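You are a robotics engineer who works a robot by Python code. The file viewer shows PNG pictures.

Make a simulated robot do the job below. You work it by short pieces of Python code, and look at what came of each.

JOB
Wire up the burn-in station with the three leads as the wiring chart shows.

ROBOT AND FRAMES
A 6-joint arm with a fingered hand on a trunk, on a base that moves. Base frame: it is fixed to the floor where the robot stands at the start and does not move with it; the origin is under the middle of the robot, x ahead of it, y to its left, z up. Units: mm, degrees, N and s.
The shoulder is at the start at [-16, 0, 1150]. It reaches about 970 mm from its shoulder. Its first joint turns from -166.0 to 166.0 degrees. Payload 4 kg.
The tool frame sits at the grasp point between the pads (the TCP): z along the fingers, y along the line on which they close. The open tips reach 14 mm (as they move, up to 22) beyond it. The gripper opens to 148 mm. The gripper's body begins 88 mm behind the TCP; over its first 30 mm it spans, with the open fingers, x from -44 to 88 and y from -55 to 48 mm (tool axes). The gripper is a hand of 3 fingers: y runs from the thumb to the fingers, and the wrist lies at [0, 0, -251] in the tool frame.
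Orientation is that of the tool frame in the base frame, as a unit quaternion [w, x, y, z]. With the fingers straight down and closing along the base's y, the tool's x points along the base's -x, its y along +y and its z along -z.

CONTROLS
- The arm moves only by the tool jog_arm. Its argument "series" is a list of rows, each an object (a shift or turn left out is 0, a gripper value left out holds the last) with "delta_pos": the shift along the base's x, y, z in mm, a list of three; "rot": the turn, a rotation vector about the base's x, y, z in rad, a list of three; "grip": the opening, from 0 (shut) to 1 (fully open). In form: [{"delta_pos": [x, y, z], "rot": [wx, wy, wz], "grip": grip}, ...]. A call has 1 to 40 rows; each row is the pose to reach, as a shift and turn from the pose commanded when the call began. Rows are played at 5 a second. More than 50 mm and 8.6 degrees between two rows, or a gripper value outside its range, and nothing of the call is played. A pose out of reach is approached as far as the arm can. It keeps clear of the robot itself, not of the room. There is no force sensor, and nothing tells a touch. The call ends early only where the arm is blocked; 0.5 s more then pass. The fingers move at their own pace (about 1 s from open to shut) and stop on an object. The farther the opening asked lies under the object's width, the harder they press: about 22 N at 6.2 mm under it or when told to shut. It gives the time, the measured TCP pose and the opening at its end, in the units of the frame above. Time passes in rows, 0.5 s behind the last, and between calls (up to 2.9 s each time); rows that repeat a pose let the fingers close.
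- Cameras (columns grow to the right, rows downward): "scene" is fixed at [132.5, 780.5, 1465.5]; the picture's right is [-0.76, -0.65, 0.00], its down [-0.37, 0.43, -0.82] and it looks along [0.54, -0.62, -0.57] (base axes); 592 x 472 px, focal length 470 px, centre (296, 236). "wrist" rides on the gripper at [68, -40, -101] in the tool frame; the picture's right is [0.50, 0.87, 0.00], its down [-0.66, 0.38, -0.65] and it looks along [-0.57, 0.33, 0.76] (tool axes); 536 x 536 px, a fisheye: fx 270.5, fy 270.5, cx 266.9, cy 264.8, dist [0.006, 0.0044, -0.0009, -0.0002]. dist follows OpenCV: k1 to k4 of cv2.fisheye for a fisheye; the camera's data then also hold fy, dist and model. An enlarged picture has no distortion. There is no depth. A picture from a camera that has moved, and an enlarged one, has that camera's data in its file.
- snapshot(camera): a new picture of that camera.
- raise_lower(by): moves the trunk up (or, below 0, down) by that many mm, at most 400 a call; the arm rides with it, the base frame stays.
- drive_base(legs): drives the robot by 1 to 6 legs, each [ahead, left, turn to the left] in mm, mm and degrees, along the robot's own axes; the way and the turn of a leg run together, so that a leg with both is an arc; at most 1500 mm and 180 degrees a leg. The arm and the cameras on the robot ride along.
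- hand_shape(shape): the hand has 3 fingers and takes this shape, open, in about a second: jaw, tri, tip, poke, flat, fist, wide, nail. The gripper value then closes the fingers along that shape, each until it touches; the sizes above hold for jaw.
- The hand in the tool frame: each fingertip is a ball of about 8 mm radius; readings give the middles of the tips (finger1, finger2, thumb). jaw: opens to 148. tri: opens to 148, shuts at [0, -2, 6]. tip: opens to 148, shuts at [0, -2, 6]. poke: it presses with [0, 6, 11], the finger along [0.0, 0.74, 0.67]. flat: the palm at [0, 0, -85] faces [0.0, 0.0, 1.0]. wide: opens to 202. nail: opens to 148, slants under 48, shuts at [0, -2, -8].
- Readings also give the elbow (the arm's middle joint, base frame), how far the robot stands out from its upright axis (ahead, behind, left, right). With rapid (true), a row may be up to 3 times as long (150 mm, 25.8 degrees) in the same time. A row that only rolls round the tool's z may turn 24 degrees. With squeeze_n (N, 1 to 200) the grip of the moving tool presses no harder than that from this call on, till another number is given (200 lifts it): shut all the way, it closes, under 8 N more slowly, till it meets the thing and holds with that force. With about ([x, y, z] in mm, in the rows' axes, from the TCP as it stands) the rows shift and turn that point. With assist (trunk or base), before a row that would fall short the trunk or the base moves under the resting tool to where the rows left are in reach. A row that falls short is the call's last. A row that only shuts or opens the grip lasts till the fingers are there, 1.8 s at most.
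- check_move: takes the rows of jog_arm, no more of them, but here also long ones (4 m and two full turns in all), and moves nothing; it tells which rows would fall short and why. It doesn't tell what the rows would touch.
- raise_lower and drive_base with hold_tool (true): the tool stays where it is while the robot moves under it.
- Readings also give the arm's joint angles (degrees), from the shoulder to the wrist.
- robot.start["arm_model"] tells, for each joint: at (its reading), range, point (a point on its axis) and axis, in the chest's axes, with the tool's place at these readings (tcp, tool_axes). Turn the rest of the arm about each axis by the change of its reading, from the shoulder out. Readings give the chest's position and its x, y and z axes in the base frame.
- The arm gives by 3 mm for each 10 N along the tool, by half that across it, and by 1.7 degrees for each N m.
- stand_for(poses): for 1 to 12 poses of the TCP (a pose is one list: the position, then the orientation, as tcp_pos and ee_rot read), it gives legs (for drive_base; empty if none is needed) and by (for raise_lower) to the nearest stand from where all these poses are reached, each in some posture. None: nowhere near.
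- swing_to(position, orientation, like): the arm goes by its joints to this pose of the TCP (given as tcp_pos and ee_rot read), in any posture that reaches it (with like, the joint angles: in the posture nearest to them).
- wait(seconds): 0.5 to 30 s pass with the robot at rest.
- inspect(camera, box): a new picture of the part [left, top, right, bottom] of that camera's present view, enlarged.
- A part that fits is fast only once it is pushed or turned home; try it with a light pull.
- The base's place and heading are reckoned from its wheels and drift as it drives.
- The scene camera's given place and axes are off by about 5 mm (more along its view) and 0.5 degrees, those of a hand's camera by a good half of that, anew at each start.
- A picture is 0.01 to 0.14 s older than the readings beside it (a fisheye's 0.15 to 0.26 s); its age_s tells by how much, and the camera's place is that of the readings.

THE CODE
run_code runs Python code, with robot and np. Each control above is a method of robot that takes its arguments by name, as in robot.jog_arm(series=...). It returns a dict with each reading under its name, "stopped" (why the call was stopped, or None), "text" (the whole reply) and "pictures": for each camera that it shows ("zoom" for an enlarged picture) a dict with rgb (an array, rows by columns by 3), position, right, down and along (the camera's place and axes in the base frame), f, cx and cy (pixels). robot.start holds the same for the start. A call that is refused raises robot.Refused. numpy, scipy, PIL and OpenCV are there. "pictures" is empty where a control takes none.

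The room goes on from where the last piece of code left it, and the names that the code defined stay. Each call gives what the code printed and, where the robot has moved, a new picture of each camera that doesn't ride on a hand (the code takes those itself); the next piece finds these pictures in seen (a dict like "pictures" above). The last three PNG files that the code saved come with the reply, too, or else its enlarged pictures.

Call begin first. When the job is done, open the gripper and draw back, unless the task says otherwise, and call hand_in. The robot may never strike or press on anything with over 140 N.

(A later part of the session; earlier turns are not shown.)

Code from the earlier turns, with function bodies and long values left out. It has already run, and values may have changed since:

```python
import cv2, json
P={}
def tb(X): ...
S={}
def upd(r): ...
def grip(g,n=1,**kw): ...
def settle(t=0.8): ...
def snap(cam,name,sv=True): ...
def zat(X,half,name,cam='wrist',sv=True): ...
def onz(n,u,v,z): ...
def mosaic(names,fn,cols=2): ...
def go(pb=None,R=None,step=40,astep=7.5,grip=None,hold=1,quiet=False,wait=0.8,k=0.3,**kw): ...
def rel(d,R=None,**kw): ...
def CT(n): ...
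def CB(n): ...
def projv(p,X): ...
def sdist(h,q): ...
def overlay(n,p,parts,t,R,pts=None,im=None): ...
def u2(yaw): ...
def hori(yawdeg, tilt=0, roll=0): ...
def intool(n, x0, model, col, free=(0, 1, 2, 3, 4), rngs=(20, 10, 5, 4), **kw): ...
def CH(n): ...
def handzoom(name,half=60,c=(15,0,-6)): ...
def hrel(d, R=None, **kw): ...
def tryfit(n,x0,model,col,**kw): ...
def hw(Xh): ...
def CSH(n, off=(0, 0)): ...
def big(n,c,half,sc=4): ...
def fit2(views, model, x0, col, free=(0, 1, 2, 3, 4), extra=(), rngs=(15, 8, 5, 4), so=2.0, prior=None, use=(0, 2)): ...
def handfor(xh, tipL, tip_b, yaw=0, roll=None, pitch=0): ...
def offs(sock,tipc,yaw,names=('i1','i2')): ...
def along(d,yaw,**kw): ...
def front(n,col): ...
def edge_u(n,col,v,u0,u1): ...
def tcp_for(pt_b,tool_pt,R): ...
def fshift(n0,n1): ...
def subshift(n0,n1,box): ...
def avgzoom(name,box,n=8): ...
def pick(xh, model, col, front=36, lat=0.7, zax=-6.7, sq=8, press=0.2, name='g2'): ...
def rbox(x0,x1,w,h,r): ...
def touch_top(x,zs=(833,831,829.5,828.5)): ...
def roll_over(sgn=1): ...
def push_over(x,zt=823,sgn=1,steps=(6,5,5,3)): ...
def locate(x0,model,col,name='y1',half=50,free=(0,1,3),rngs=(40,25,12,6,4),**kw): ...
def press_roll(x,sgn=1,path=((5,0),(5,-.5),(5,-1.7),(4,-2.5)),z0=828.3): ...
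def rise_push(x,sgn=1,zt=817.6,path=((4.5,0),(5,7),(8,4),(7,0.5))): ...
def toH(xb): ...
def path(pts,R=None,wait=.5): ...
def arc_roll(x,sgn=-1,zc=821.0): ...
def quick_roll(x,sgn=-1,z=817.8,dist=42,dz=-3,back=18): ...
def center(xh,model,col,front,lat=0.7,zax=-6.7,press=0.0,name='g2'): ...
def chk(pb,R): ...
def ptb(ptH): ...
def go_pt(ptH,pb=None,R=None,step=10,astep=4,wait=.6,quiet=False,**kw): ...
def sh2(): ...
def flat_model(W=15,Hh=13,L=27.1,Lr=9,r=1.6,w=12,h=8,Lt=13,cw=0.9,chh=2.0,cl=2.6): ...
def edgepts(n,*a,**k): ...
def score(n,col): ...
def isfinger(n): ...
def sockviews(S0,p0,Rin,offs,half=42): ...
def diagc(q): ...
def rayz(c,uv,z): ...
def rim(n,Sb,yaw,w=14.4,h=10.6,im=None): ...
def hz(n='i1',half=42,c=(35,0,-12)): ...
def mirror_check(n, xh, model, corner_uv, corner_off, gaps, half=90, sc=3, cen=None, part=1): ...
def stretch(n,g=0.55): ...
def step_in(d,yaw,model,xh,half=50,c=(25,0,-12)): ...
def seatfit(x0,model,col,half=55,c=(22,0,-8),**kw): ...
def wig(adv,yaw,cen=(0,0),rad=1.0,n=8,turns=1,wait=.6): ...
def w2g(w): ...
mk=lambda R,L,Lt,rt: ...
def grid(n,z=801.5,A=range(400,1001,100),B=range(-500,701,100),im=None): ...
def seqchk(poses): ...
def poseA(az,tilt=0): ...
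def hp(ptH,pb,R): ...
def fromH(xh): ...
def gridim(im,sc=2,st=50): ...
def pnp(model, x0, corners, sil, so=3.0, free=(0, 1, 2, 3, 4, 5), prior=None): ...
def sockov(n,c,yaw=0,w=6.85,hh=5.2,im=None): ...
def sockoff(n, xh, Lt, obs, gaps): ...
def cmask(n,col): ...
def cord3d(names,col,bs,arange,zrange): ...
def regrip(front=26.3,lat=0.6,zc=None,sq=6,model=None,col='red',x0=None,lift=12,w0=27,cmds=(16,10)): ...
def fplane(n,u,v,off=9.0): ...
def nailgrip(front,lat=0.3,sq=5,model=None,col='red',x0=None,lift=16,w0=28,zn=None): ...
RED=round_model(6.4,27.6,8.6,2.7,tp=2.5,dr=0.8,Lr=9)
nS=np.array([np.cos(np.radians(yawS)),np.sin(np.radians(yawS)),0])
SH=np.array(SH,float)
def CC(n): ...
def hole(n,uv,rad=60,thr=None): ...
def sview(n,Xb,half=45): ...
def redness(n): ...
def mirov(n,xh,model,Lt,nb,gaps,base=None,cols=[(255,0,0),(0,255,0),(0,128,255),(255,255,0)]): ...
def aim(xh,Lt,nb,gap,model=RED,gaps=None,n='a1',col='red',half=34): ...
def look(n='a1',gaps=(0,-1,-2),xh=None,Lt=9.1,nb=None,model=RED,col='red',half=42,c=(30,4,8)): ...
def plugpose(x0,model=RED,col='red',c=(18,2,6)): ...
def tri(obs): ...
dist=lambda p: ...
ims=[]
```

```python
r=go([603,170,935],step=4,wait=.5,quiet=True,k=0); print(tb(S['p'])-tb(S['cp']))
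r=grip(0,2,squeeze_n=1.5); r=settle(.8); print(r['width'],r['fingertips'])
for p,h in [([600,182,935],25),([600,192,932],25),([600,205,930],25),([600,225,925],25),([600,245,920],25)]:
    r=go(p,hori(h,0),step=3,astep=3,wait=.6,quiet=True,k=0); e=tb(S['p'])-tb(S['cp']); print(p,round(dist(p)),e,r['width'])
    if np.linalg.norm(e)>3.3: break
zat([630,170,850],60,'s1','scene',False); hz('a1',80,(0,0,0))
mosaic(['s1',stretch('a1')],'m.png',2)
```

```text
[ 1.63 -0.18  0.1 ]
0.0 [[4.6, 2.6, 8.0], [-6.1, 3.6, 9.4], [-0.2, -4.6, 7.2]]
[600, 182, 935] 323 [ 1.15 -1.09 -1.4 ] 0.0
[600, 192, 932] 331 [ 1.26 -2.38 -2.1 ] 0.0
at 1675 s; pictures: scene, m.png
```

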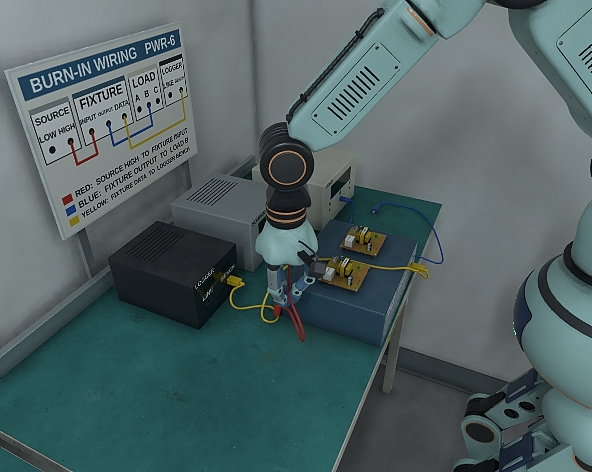

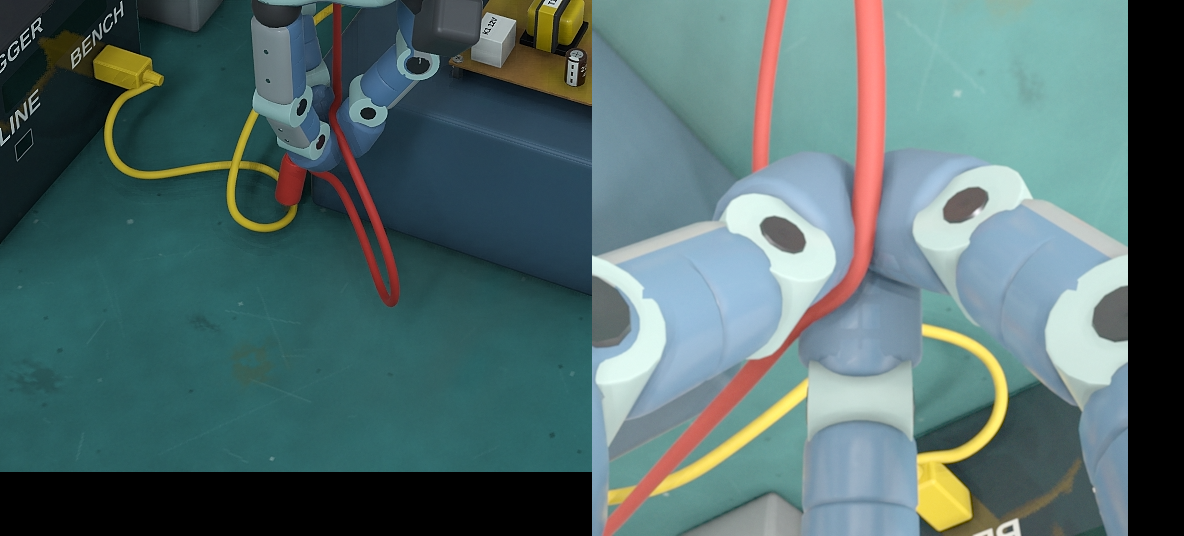

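```python
r=go([602,180,932],step=4,wait=.5,quiet=True,k=0); print(tb(S['p'])-tb(S['cp']))
r=grip(3.1/148,2,squeeze_n=8); r=settle(.8); print(r['width'],r['fingertips']); hz('a0',80,(0,0,0))
for p,h in [([600,192,932],25),([600,205,930],25),([600,225,925],25),([600,245,920],25)]:
    r=go(p,hori(h,0),step=3,astep=3,wait=.6,quiet=True,k=0); e=tb(S['p'])-tb(S['cp']); print(p,round(dist(p)),e,r['width'])
    if np.linalg.norm(e)>3.5: break
zat([630,170,850],60,'s1','scene',False); hz('a1',80,(0,0,0))
mosaic([stretch('a0'),'s1',stretch('a1')],'m.png',3)
```

```text
[-0.44  0.89 -0.3 ]
3.3 [[8.4, 4.8, 5.9], [-7.9, 5.2, 6.3], [-0.1, -10.3, 6.1]]
[600, 192, 932] 331 [ 0.97 -0.84 -0.5 ] 3.1
[600, 205, 930] 342 [ 0.58 -1.04 -0.4 ] 2.8
[600, 225, 925] 359 [ 0.88 -1.88 -0.7 ] 2.3
[600, 245, 920] 376 [ 0.51 -0.66 -0.6 ] 3.5
at 1688 s; pictures: scene, m.png
```

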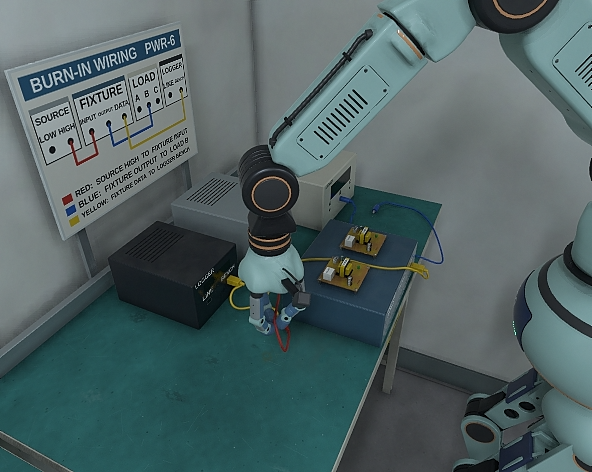

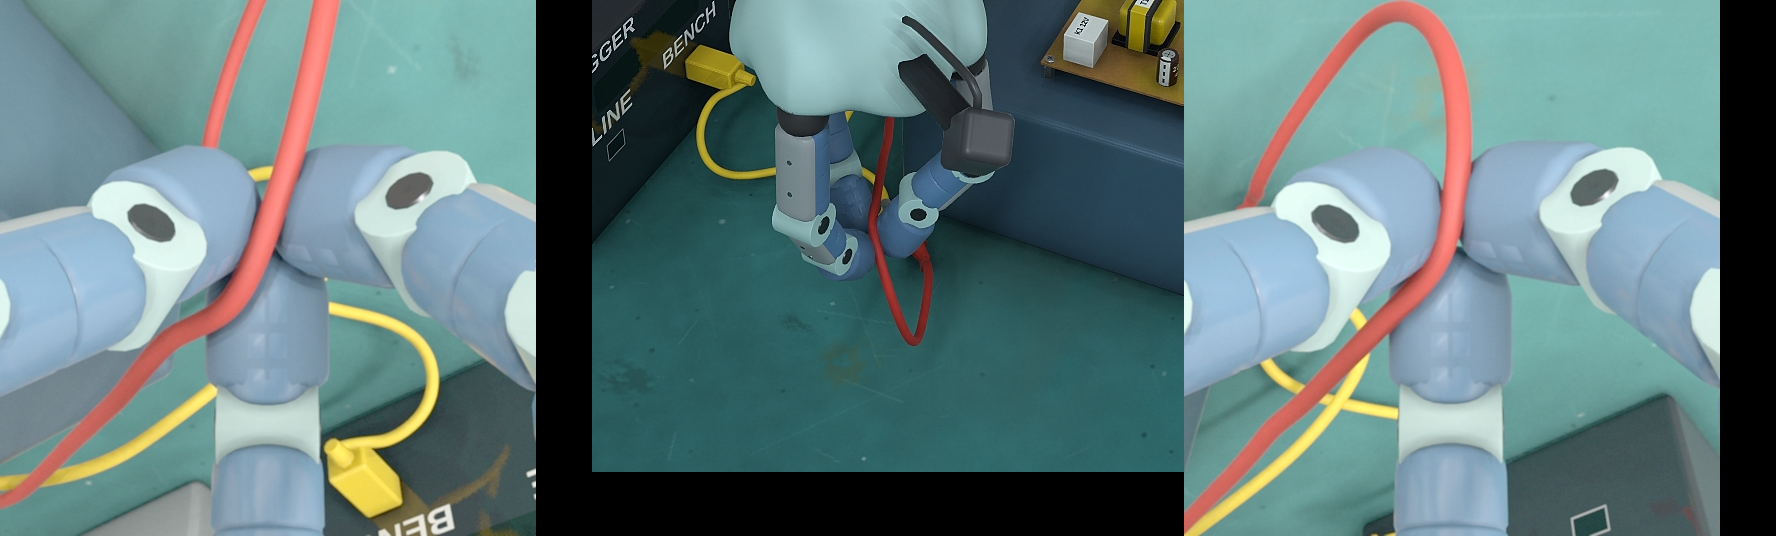

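```python
ims=[]
for p,h in [([600,270,912],25),([600,295,900],25),([600,315,885],25)]:
    r=go(p,hori(h,0),step=4,astep=3,wait=.6,quiet=True,k=0); e=tb(S['p'])-tb(S['cp']); print(p,round(dist(p)),e,r['width'])
    zat([610,230,830],60,'s1','scene',False); hz('a1',130,(0,-20,-40)); ims+=[P['s1']['rgb'],stretch('a1')]
    if np.linalg.norm(e)>3.5: break
mosaic(ims,'m.png',2)
```

```text
[600, 270, 912] 397 [-0.66 -1.08 -1.1 ] 3.1
[600, 295, 900] 419 [-0.68 -1.11  0.5 ] 2.9
[600, 315, 885] 436 [-0.2  -0.23 -1.  ] 2.8
at 1696 s; pictures: scene, m.png
```

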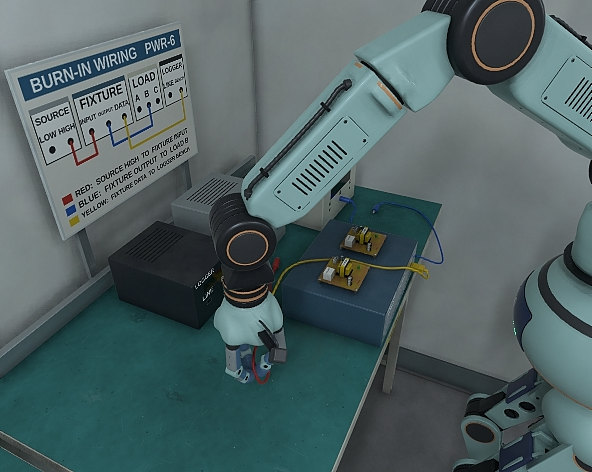

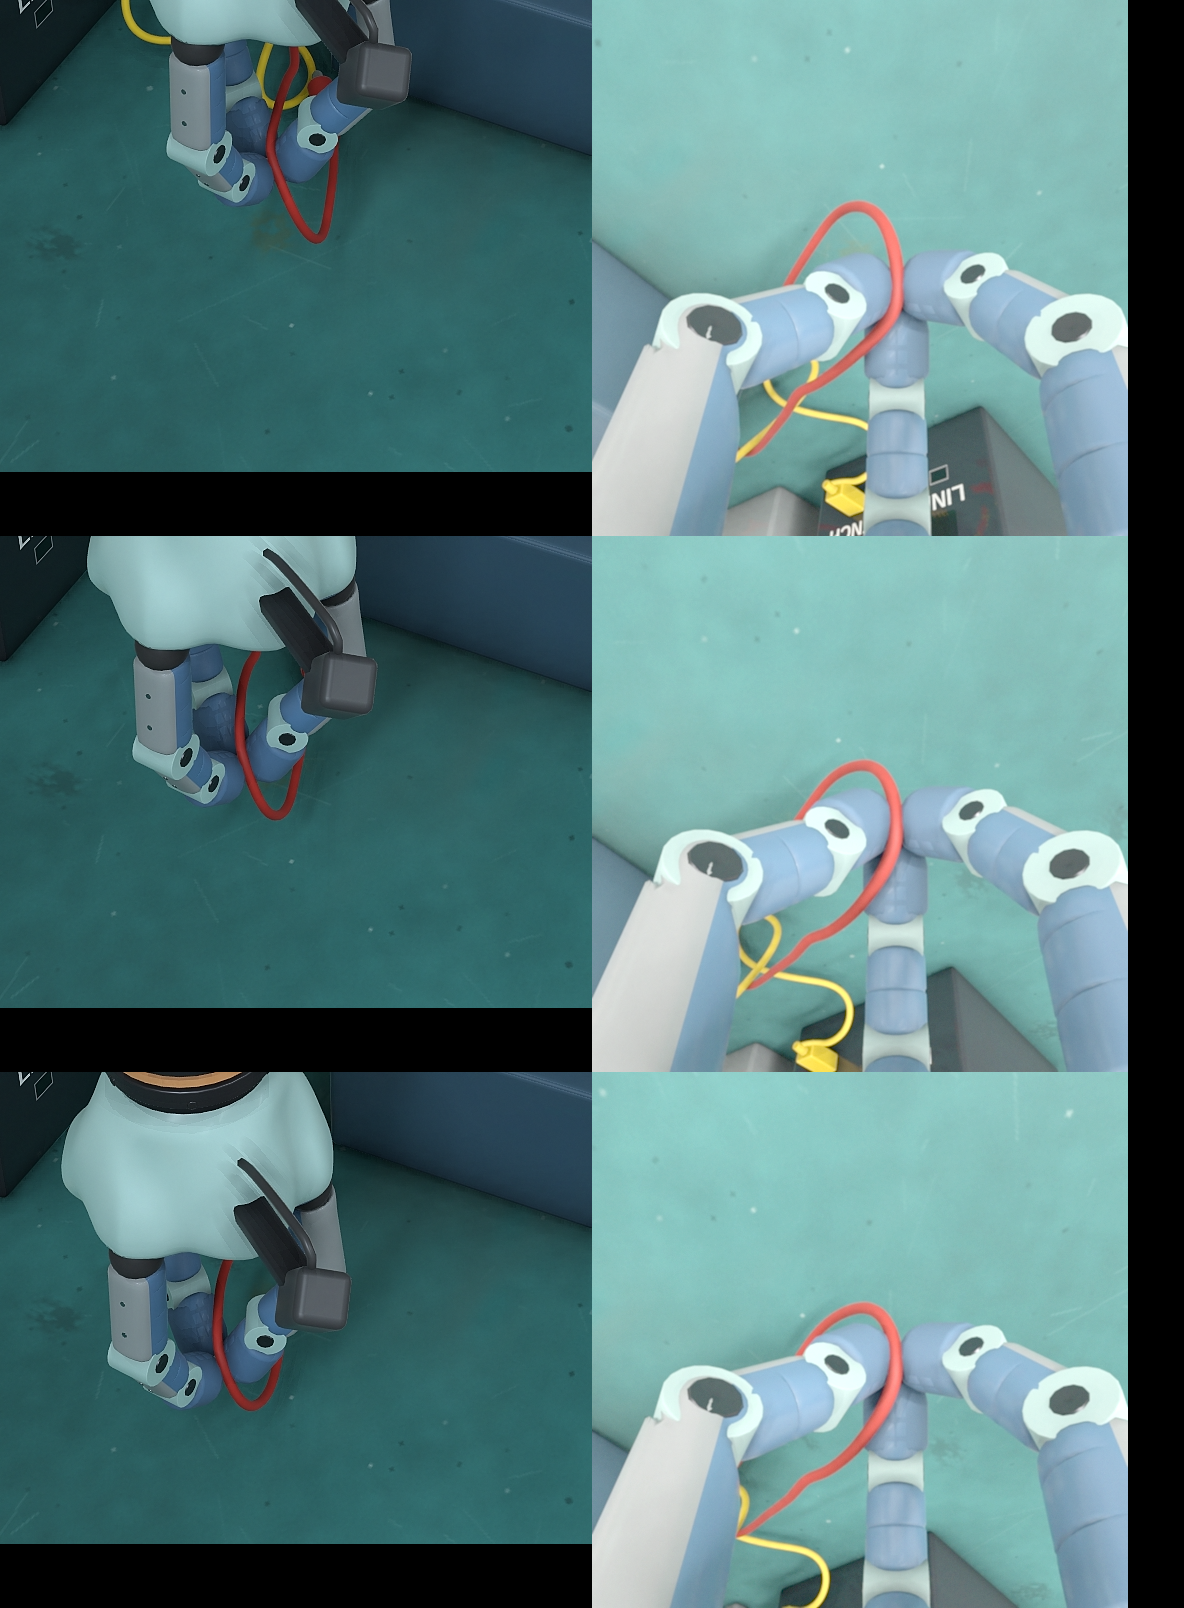

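```python
ims=[]
for p,h in [([560,305,885],-10)]:
    r=go(p,hori(h,0),step=4,astep=3,wait=.8,quiet=True,k=0); e=tb(S['p'])-tb(S['cp']); print(p,round(dist(p)),e,r['width'])
    zat([600,230,830],70,'s1','scene',False); snap('wrist','a1',False); ims+=[P['s1']['rgb'],stretch('a1')]
mosaic([gridim(i,1.4) for i in ims],'m.png',2)
```

```text
[560, 305, 885] 441 [ 0.89 -1.13 -1.4 ] 3.3
at 1700 s; pictures: scene, m.png
```

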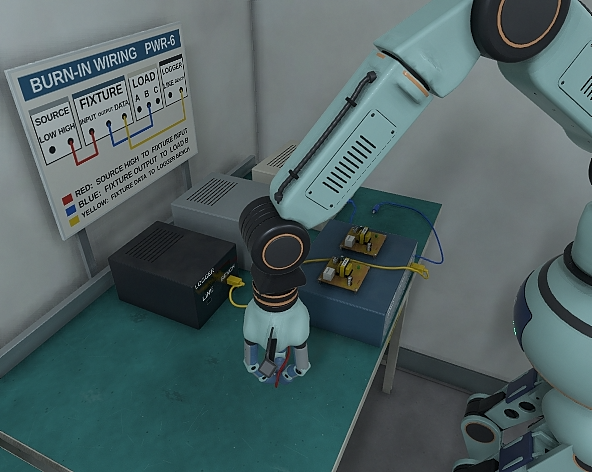

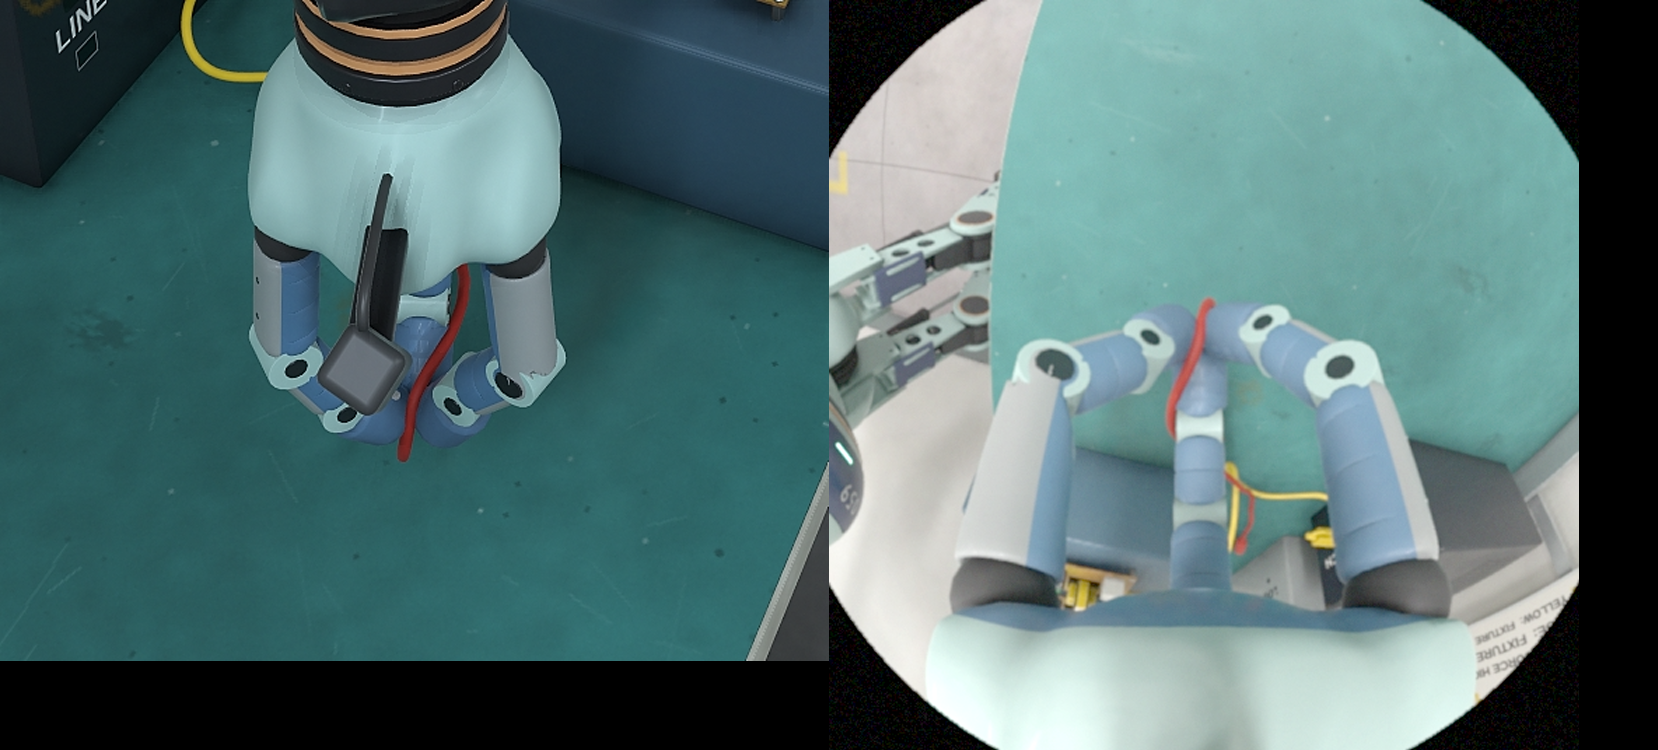

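```python
r=go([612,298,850],hori(-5,0),step=5,astep=3,wait=.5,quiet=True,k=0); print(tb(S['p'])-tb(S['cp']))
r=go([620,292,826],step=5,astep=3,wait=.5,quiet=True,k=0); print(tb(S['p'])-tb(S['cp']))
grip(26/148,2); settle(.8)
r=rel([0,0,30],step=8,wait=0,quiet=True)
go([640,170,990],hori(0,0),step=25,wait=1.0,quiet=True,k=0)
zat([600,230,810],70,'s1','scene',False); zat([600,230,810],110,'w1','wrist',False)
mosaic([gridim(P['s1']['rgb'],1.4),gridim(stretch('w1'),1.4)],'m.png',2)
```

```text
[ 0.01 -0.15 -0.9 ]
[ 0.16 -0.55 -1.1 ]
at 1712 s; pictures: scene, m.png
```

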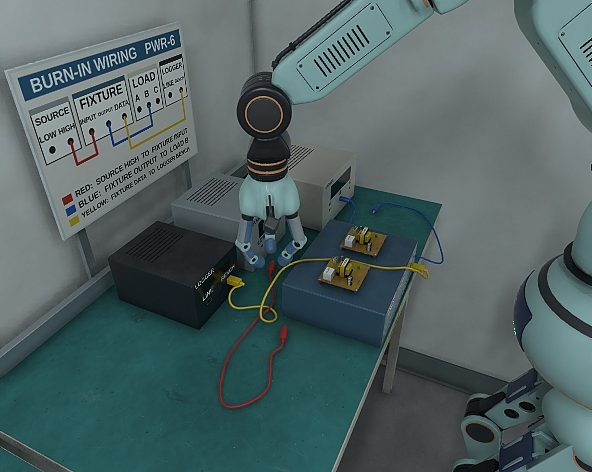

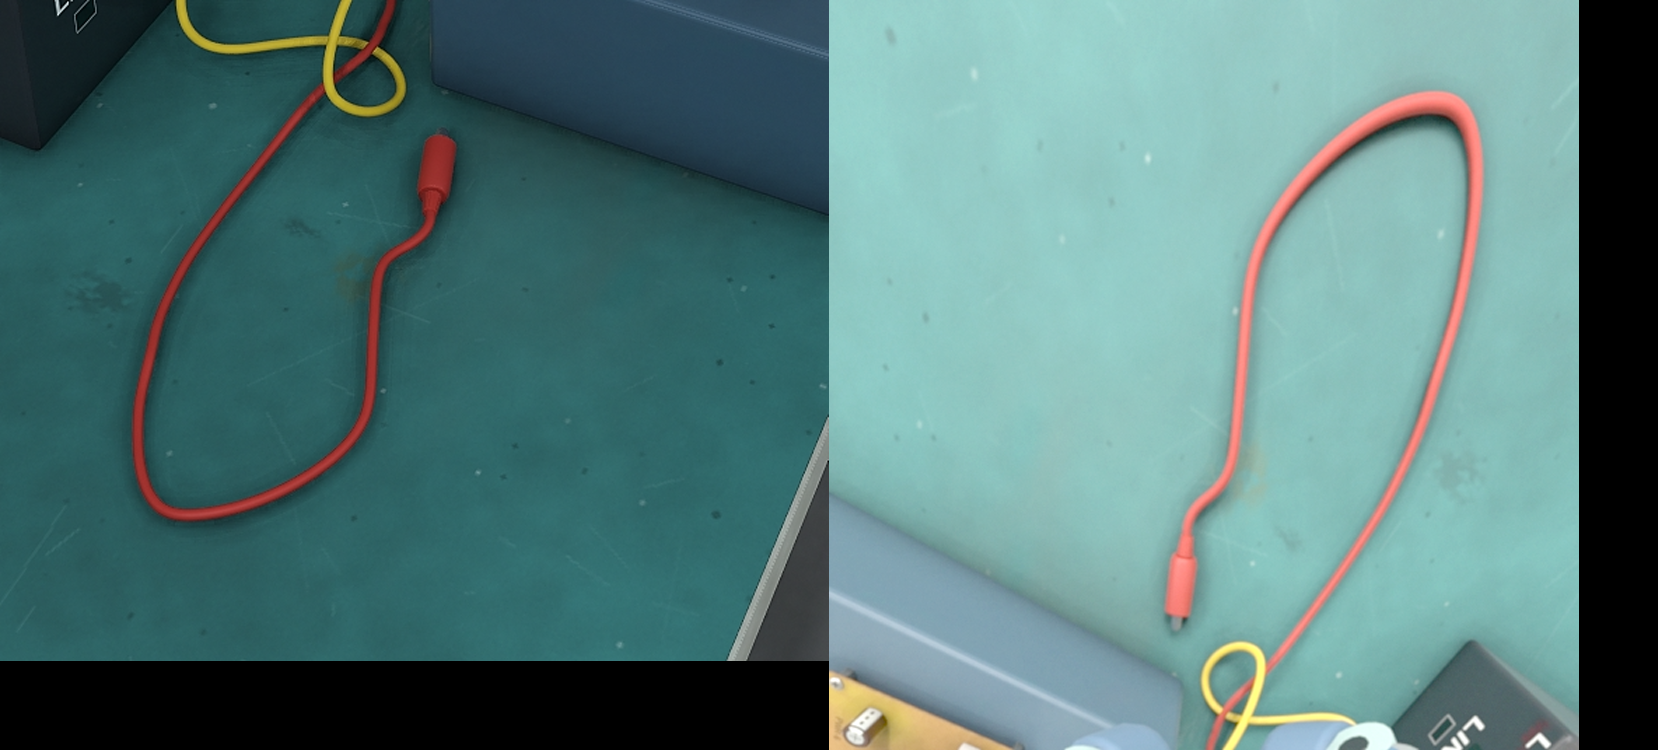

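```python
go([720,-20,1030],hori(0,0),step=25,wait=1.0,quiet=True,k=0)
zat([680,80,840],100,'w1','wrist',False); zat([680,80,840],45,'s1','scene',False); zat(SH-15*nS,20,'s2','scene',False)
go([640,0,1030],hori(0,0),step=25,wait=1.0,quiet=True,k=0); zat([680,80,840],100,'w2','wrist',False)
mosaic([gridim(stretch(n),1.4) for n in ['s1','w1','s2','w2']],'m.png',2)
```

```text
at 1717 s; pictures: scene, m.png
```

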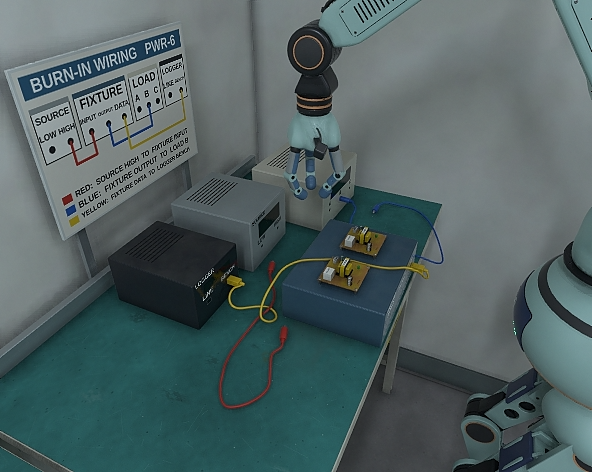

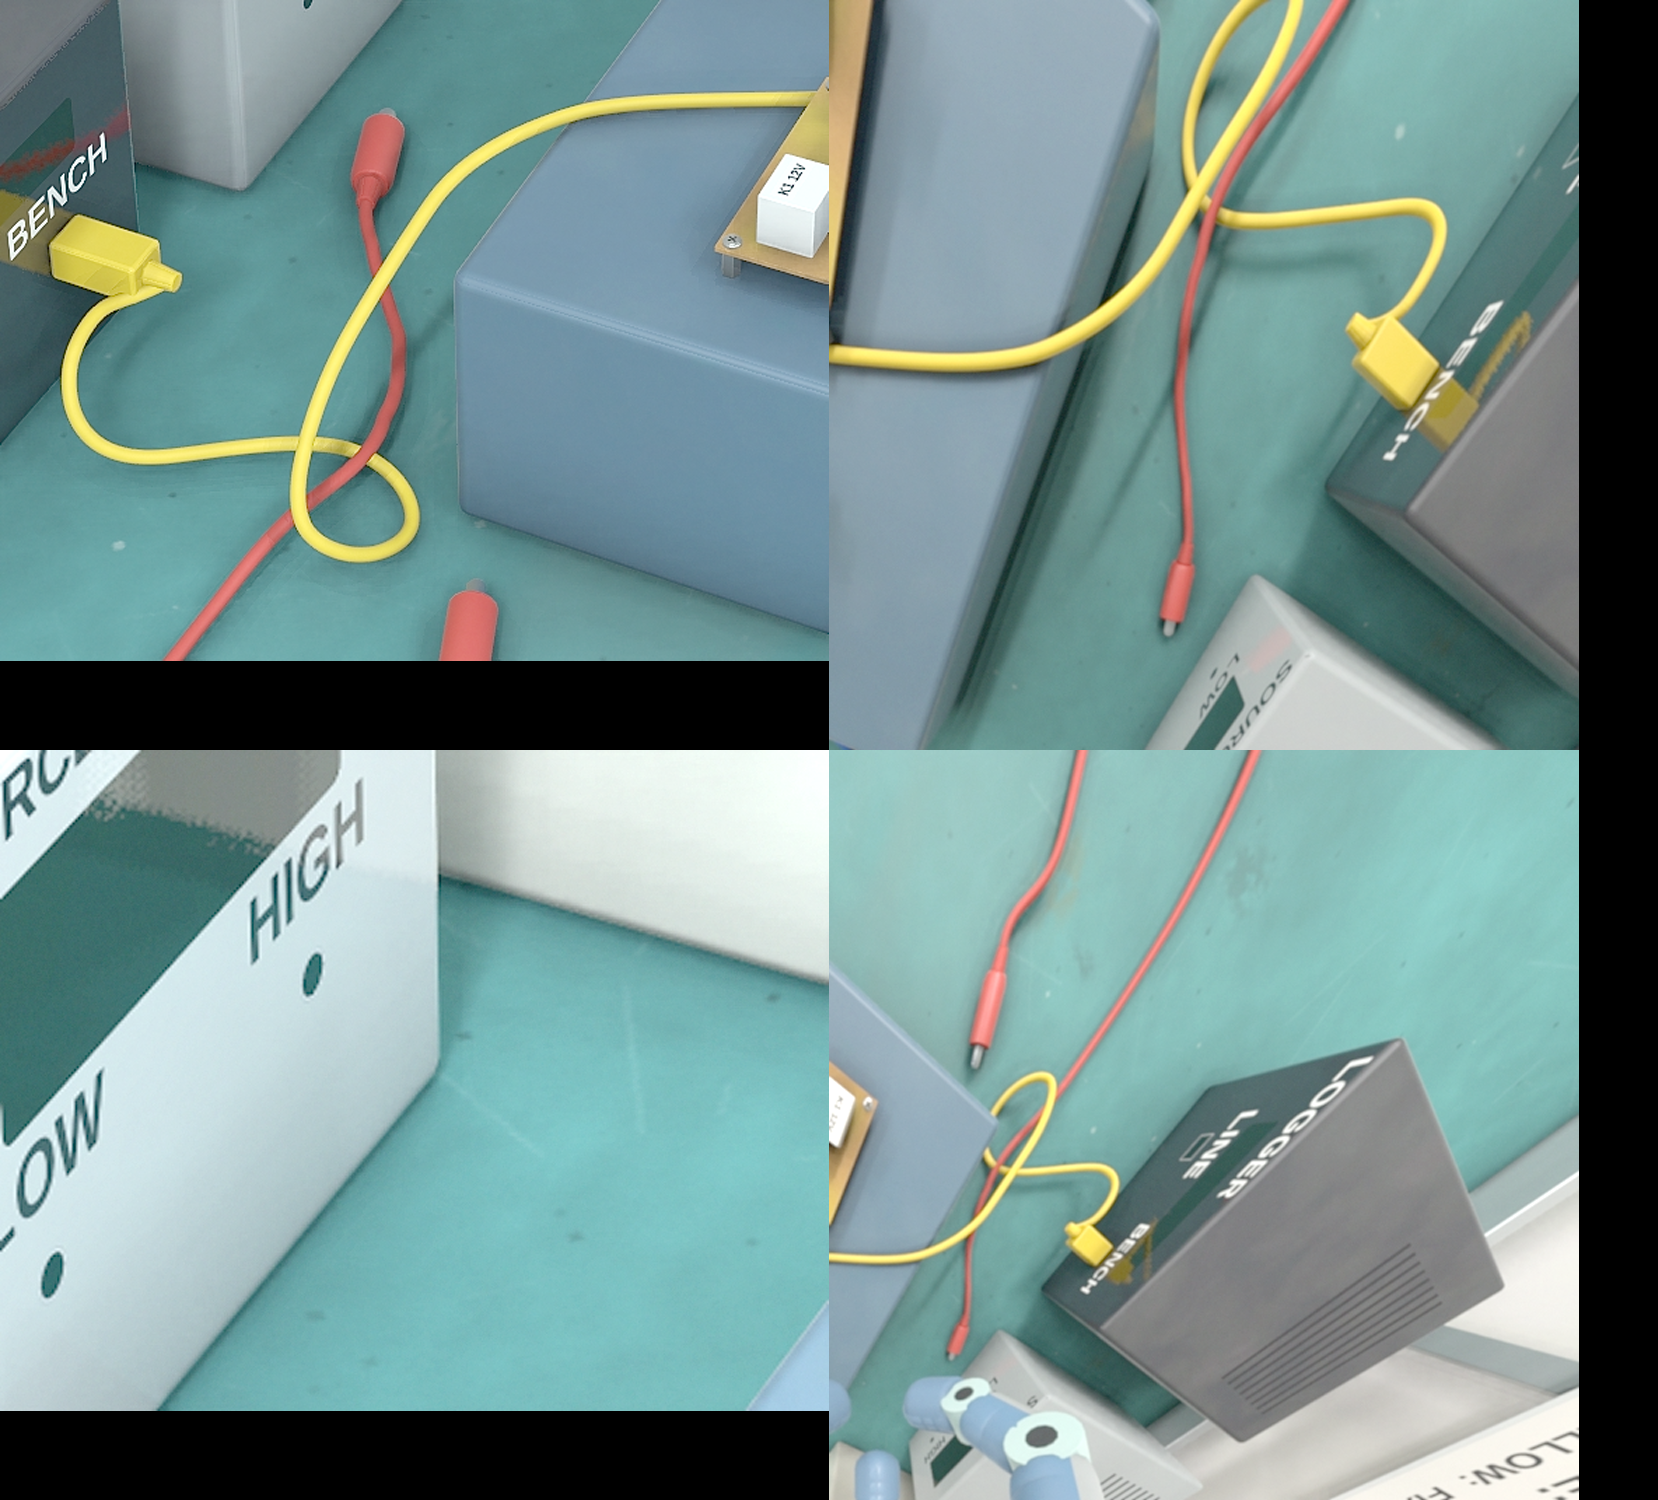

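```python
u,v=1178-829,592
XA=onz('w1',u/1.4,v/1.4,807.9); XA2=onz('w1',(1168-829)/1.4,632/1.4,807.9); XA3=onz('w1',(1187-829)/1.4,545/1.4,807.9); print(XA,XA2,XA3)
go([720,0,990],hori(0,0),step=25,wait=0,quiet=True,k=0)
upd(robot.hand_shape(shape='nail')); grip(28/148,2,squeeze_n=5); 
go([720,-20,905],hori(0,0),step=20,wait=1.0,quiet=True,k=0)
zat(XA,50,'w1','wrist',False); P['w1']['cp']=S['cp'].copy()
d=XA2-XA3; hd=np.arctan2(d[1],d[0]); fr=XA+13.8*d/np.linalg.norm(d)
x,m,ims=tryfit('w1',toH(np.r_[fr,hd,0,0]),RED,'red',free=(0,1,2,3),rngs=(40,20,10,5,4)); xa=fromH(x); print(xa[:3],np.degrees(xa[3]))
snap('wrist','wr',False)
mosaic(ims+[stretch('wr')],'m.png',2)
```

```text
[733.98  -0.74 807.9 ] [740.1 -20.7 807.9] [726.21  19.91 807.9 ]
fit pos [ 17.84   7.17 -97.63] ypr [-71.29   0.     0.  ] m [] n [103] mad 0.27 sd [0.15 0.15 0.51 0.16]
[737.84 -12.83 807.37] -71.28907110468198
at 1725 s; pictures: scene, m.png
```

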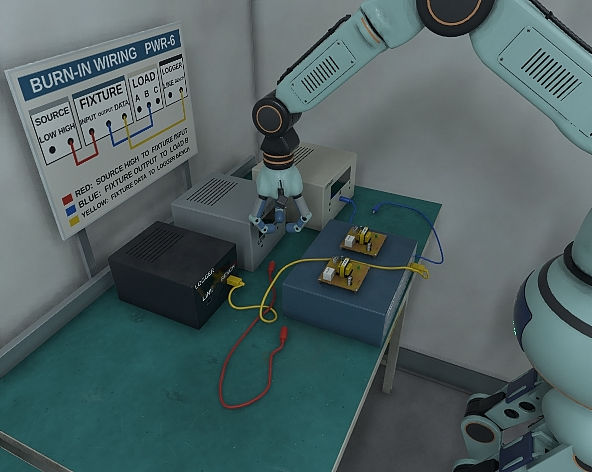

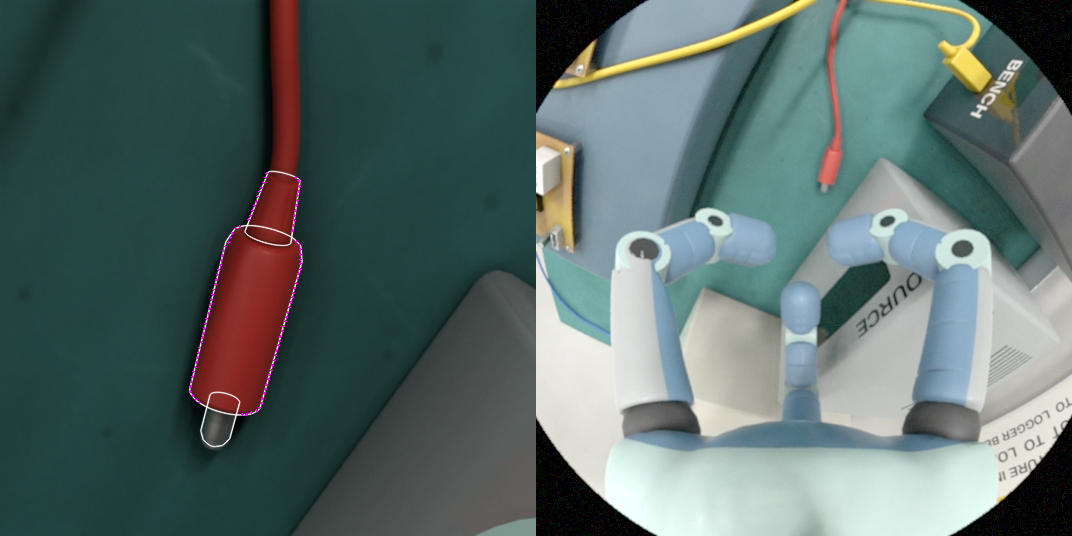

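```python
go([720,0,990],hori(0,0),step=25,wait=0,quiet=True,k=0)
for i,p in enumerate([[690,130,1000],[620,130,1000]]):
    go(p,hori(0,0),step=30,wait=1.0,quiet=True,k=0); zat([640,220,805],125,'w%d'%(i+1),'wrist',False)
def ortho(n,a0,a1,b0,b1,z=803.5,sc=3,st=20):
    A=np.arange(a1,a0,-1/sc); Bq=np.arange(b1,b0,-1/sc); BB,AA=np.meshgrid(Bq,A); W=np.c_[AA.ravel(),BB.ravel(),np.full(AA.size,z)]
    uv=projv(CB(n),W).astype(np.float32); im=cv2.remap(stretch(n),uv[:,0].reshape(AA.shape),uv[:,1].reshape(AA.shape),cv2.INTER_LINEAR)
    for a in range(int(np.ceil(a0/st))*st,a1,st):
        y=int((a1-a)*sc); cv2.line(im,(0,y),(12,y),(0,0,0),1); cv2.putText(im,str(a),(14,y+4),0,.4,(0,0,0),1)
        for b in range(int(np.ceil(b0/st))*st,b1,st): cv2.circle(im,(int((b1-b)*sc),y),1,(0,0,0),-1)
    for b in range(int(np.ceil(b0/st))*st,b1,st): cv2.putText(im,str(b),(int((b1-b)*sc)-12,12),0,.4,(0,0,0),1)
    return im
mosaic([ortho('w1',500,760,80,380),ortho('w2',500,760,80,380)],'m.png',2)
```

```text
at 1731 s; pictures: scene, m.png
```

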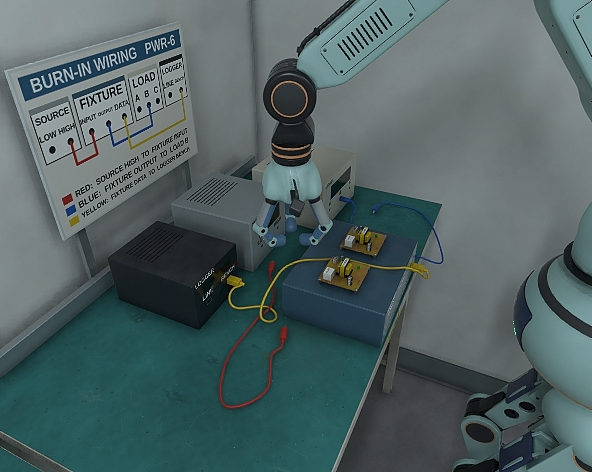

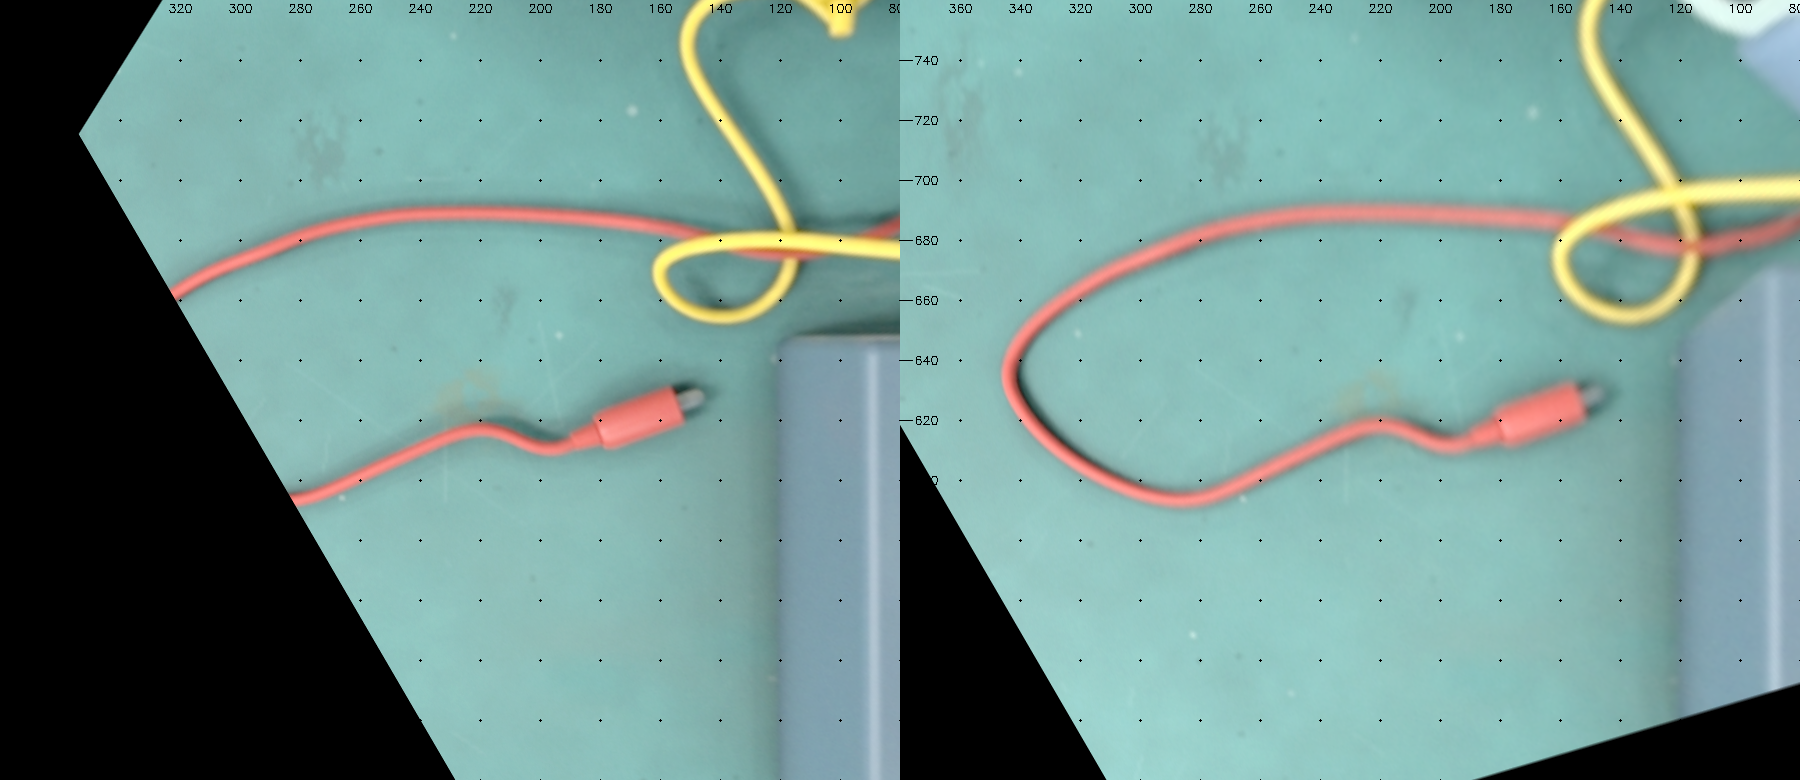

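```python
go([690,212,960],hori(0,0),step=30,wait=0,quiet=True,k=0)
upd(robot.hand_shape(shape='tip')); grip(20/148,2,squeeze_n=12)
for z in [850,822,815]:
    r=go([690,212,z],step=20 if z>840 else 5,wait=.5,quiet=True,k=0); print(z,tb(S['p'])-tb(S['cp']))
hz('a0',70,(0,0,-8))
r=go([690,212,813],step=2,wait=.5,quiet=True,k=0); print(tb(S['p'])-tb(S['cp']))
r=grip(0,2,squeeze_n=12); r=settle(.6); print(r['width'],r['fingertips'],tb(S['p'])-tb(S['cp'])); hz('a1',70,(0,0,-8))
r=rel([0,0,22],step=4,wait=.8,quiet=True); print(r['width'],r['fingertips']); hz('a2',70,(0,0,-8)); zat(ptb([0,0,-5]),30,'s1','scene',False)
mosaic([stretch(n) for n in ['a0','a1','a2','s1']],'m.png',2)
```

```text
850 [ 0.37 -1.12 -0.3 ]
822 [ 0.47 -0.42 -0.5 ]
815 [ 0.65 -0.16  0.6 ]
[ 0.89 -0.02  2.8 ]
0.1 [[5.6, 3.3, 7.7], [-4.8, 2.9, 7.6], [0.4, -5.0, 6.0]] [0.18 0.39 2.9 ]
0.1 [[3.6, 3.1, 5.2], [-3.7, 3.0, 5.6], [-0.5, -4.8, 5.4]]
at 1746 s; pictures: scene, m.png
```

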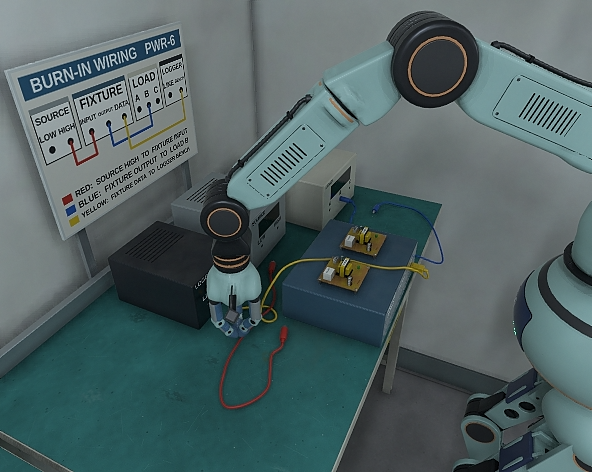

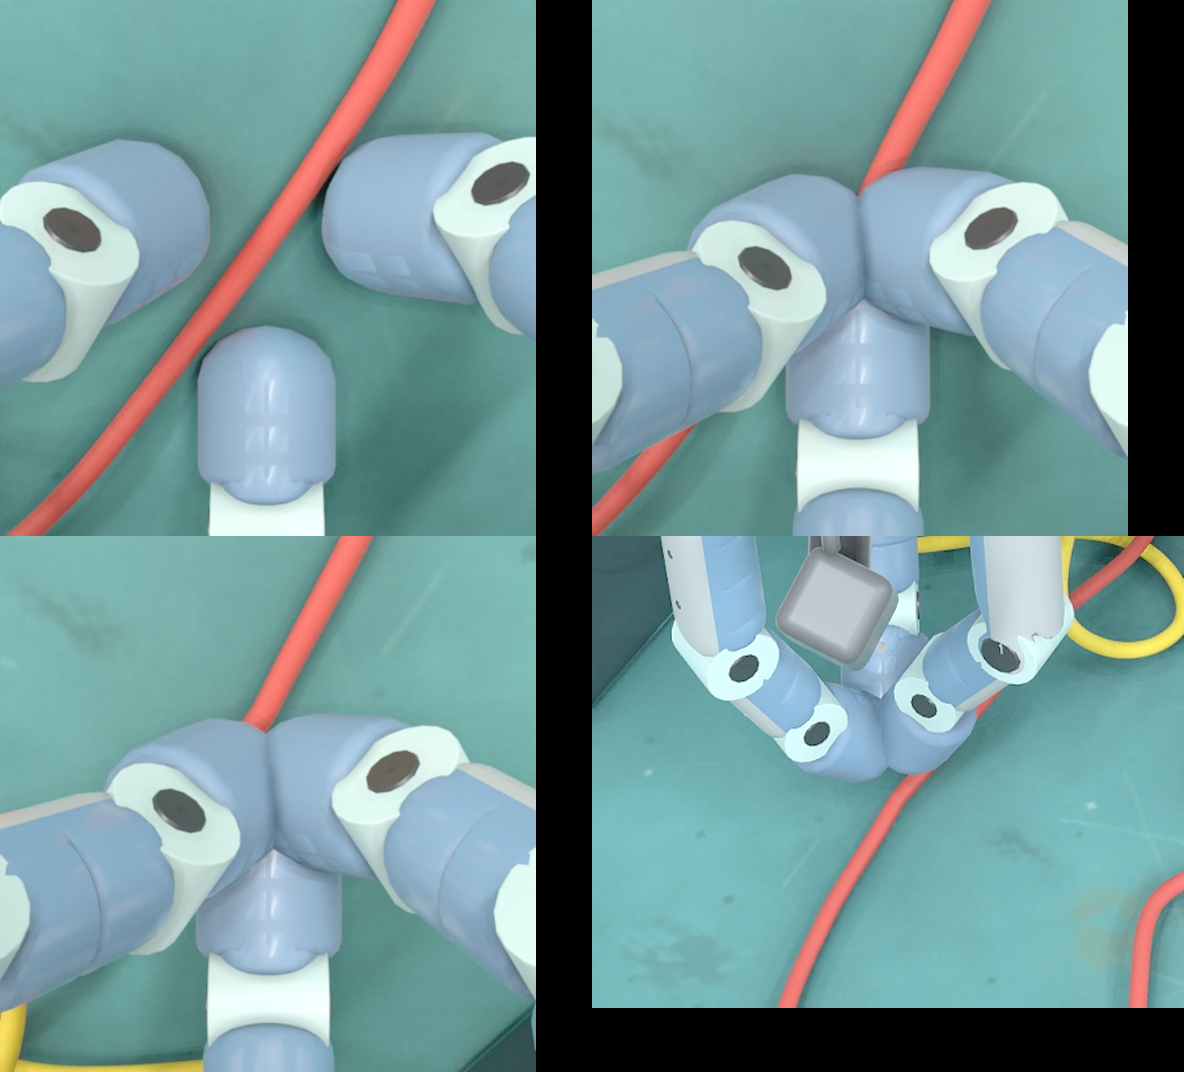

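```python
r=go([690,212,822],step=5,wait=0,quiet=True,k=0); r=go([690,212,813.5],step=2,wait=.6,quiet=True,k=0); print(tb(S['p'])-tb(S['cp']))
zat([690,110,815],75,'s0','scene',False)
r=go([697,252,813.5],step=3,wait=.6,quiet=True,k=0); print(tb(S['p'])-tb(S['cp']))
zat([690,110,815],75,'s1','scene',False); snap('wrist','wr',False)
mosaic([stretch(n) for n in ['s0','s1','wr']],'m.png',3)
```

```text
[1.32 0.37 3.7 ]
[-0.6  -1.97  3.4 ]
at 1755 s; pictures: scene, m.png
```

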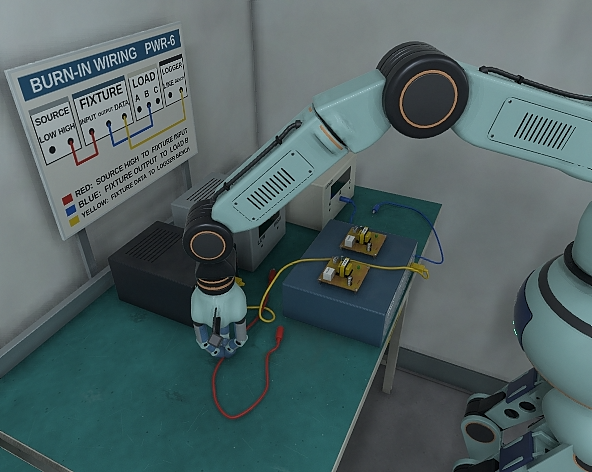

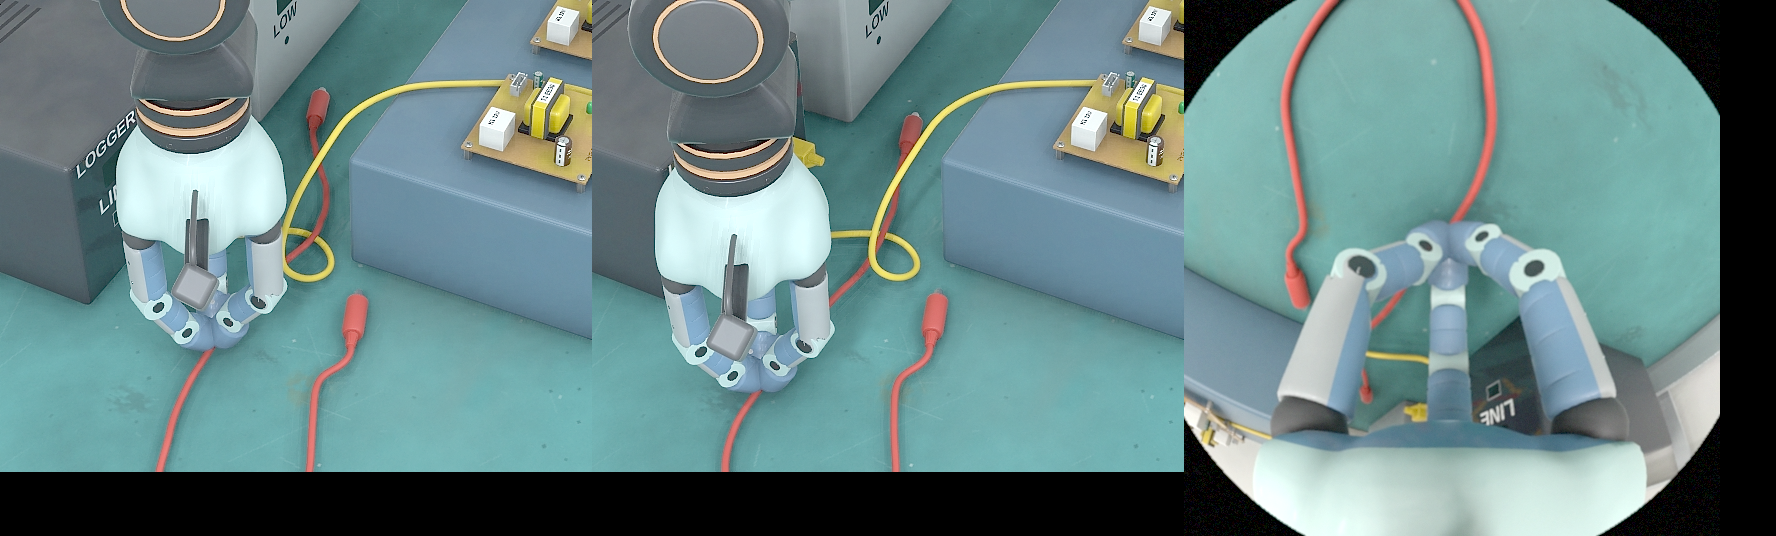

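```python
ims=[]
for p in [[710,290,813.8],[716,320,813.8],[716,345,813.8]]:
    r=go(p,step=3,wait=.6,quiet=True,k=0); print(tb(S['p'])-tb(S['cp']))
    zat([690,130,815],55,'s1','scene',False); ims.append(stretch('s1'))
mosaic(ims,'m.png',3)
```

```text
[ 0.02 -2.99  3.  ]
[ 0.61 -2.73  4.3 ]
[-0.2  -1.18  3.8 ]
at 1766 s; pictures: scene, m.png
```

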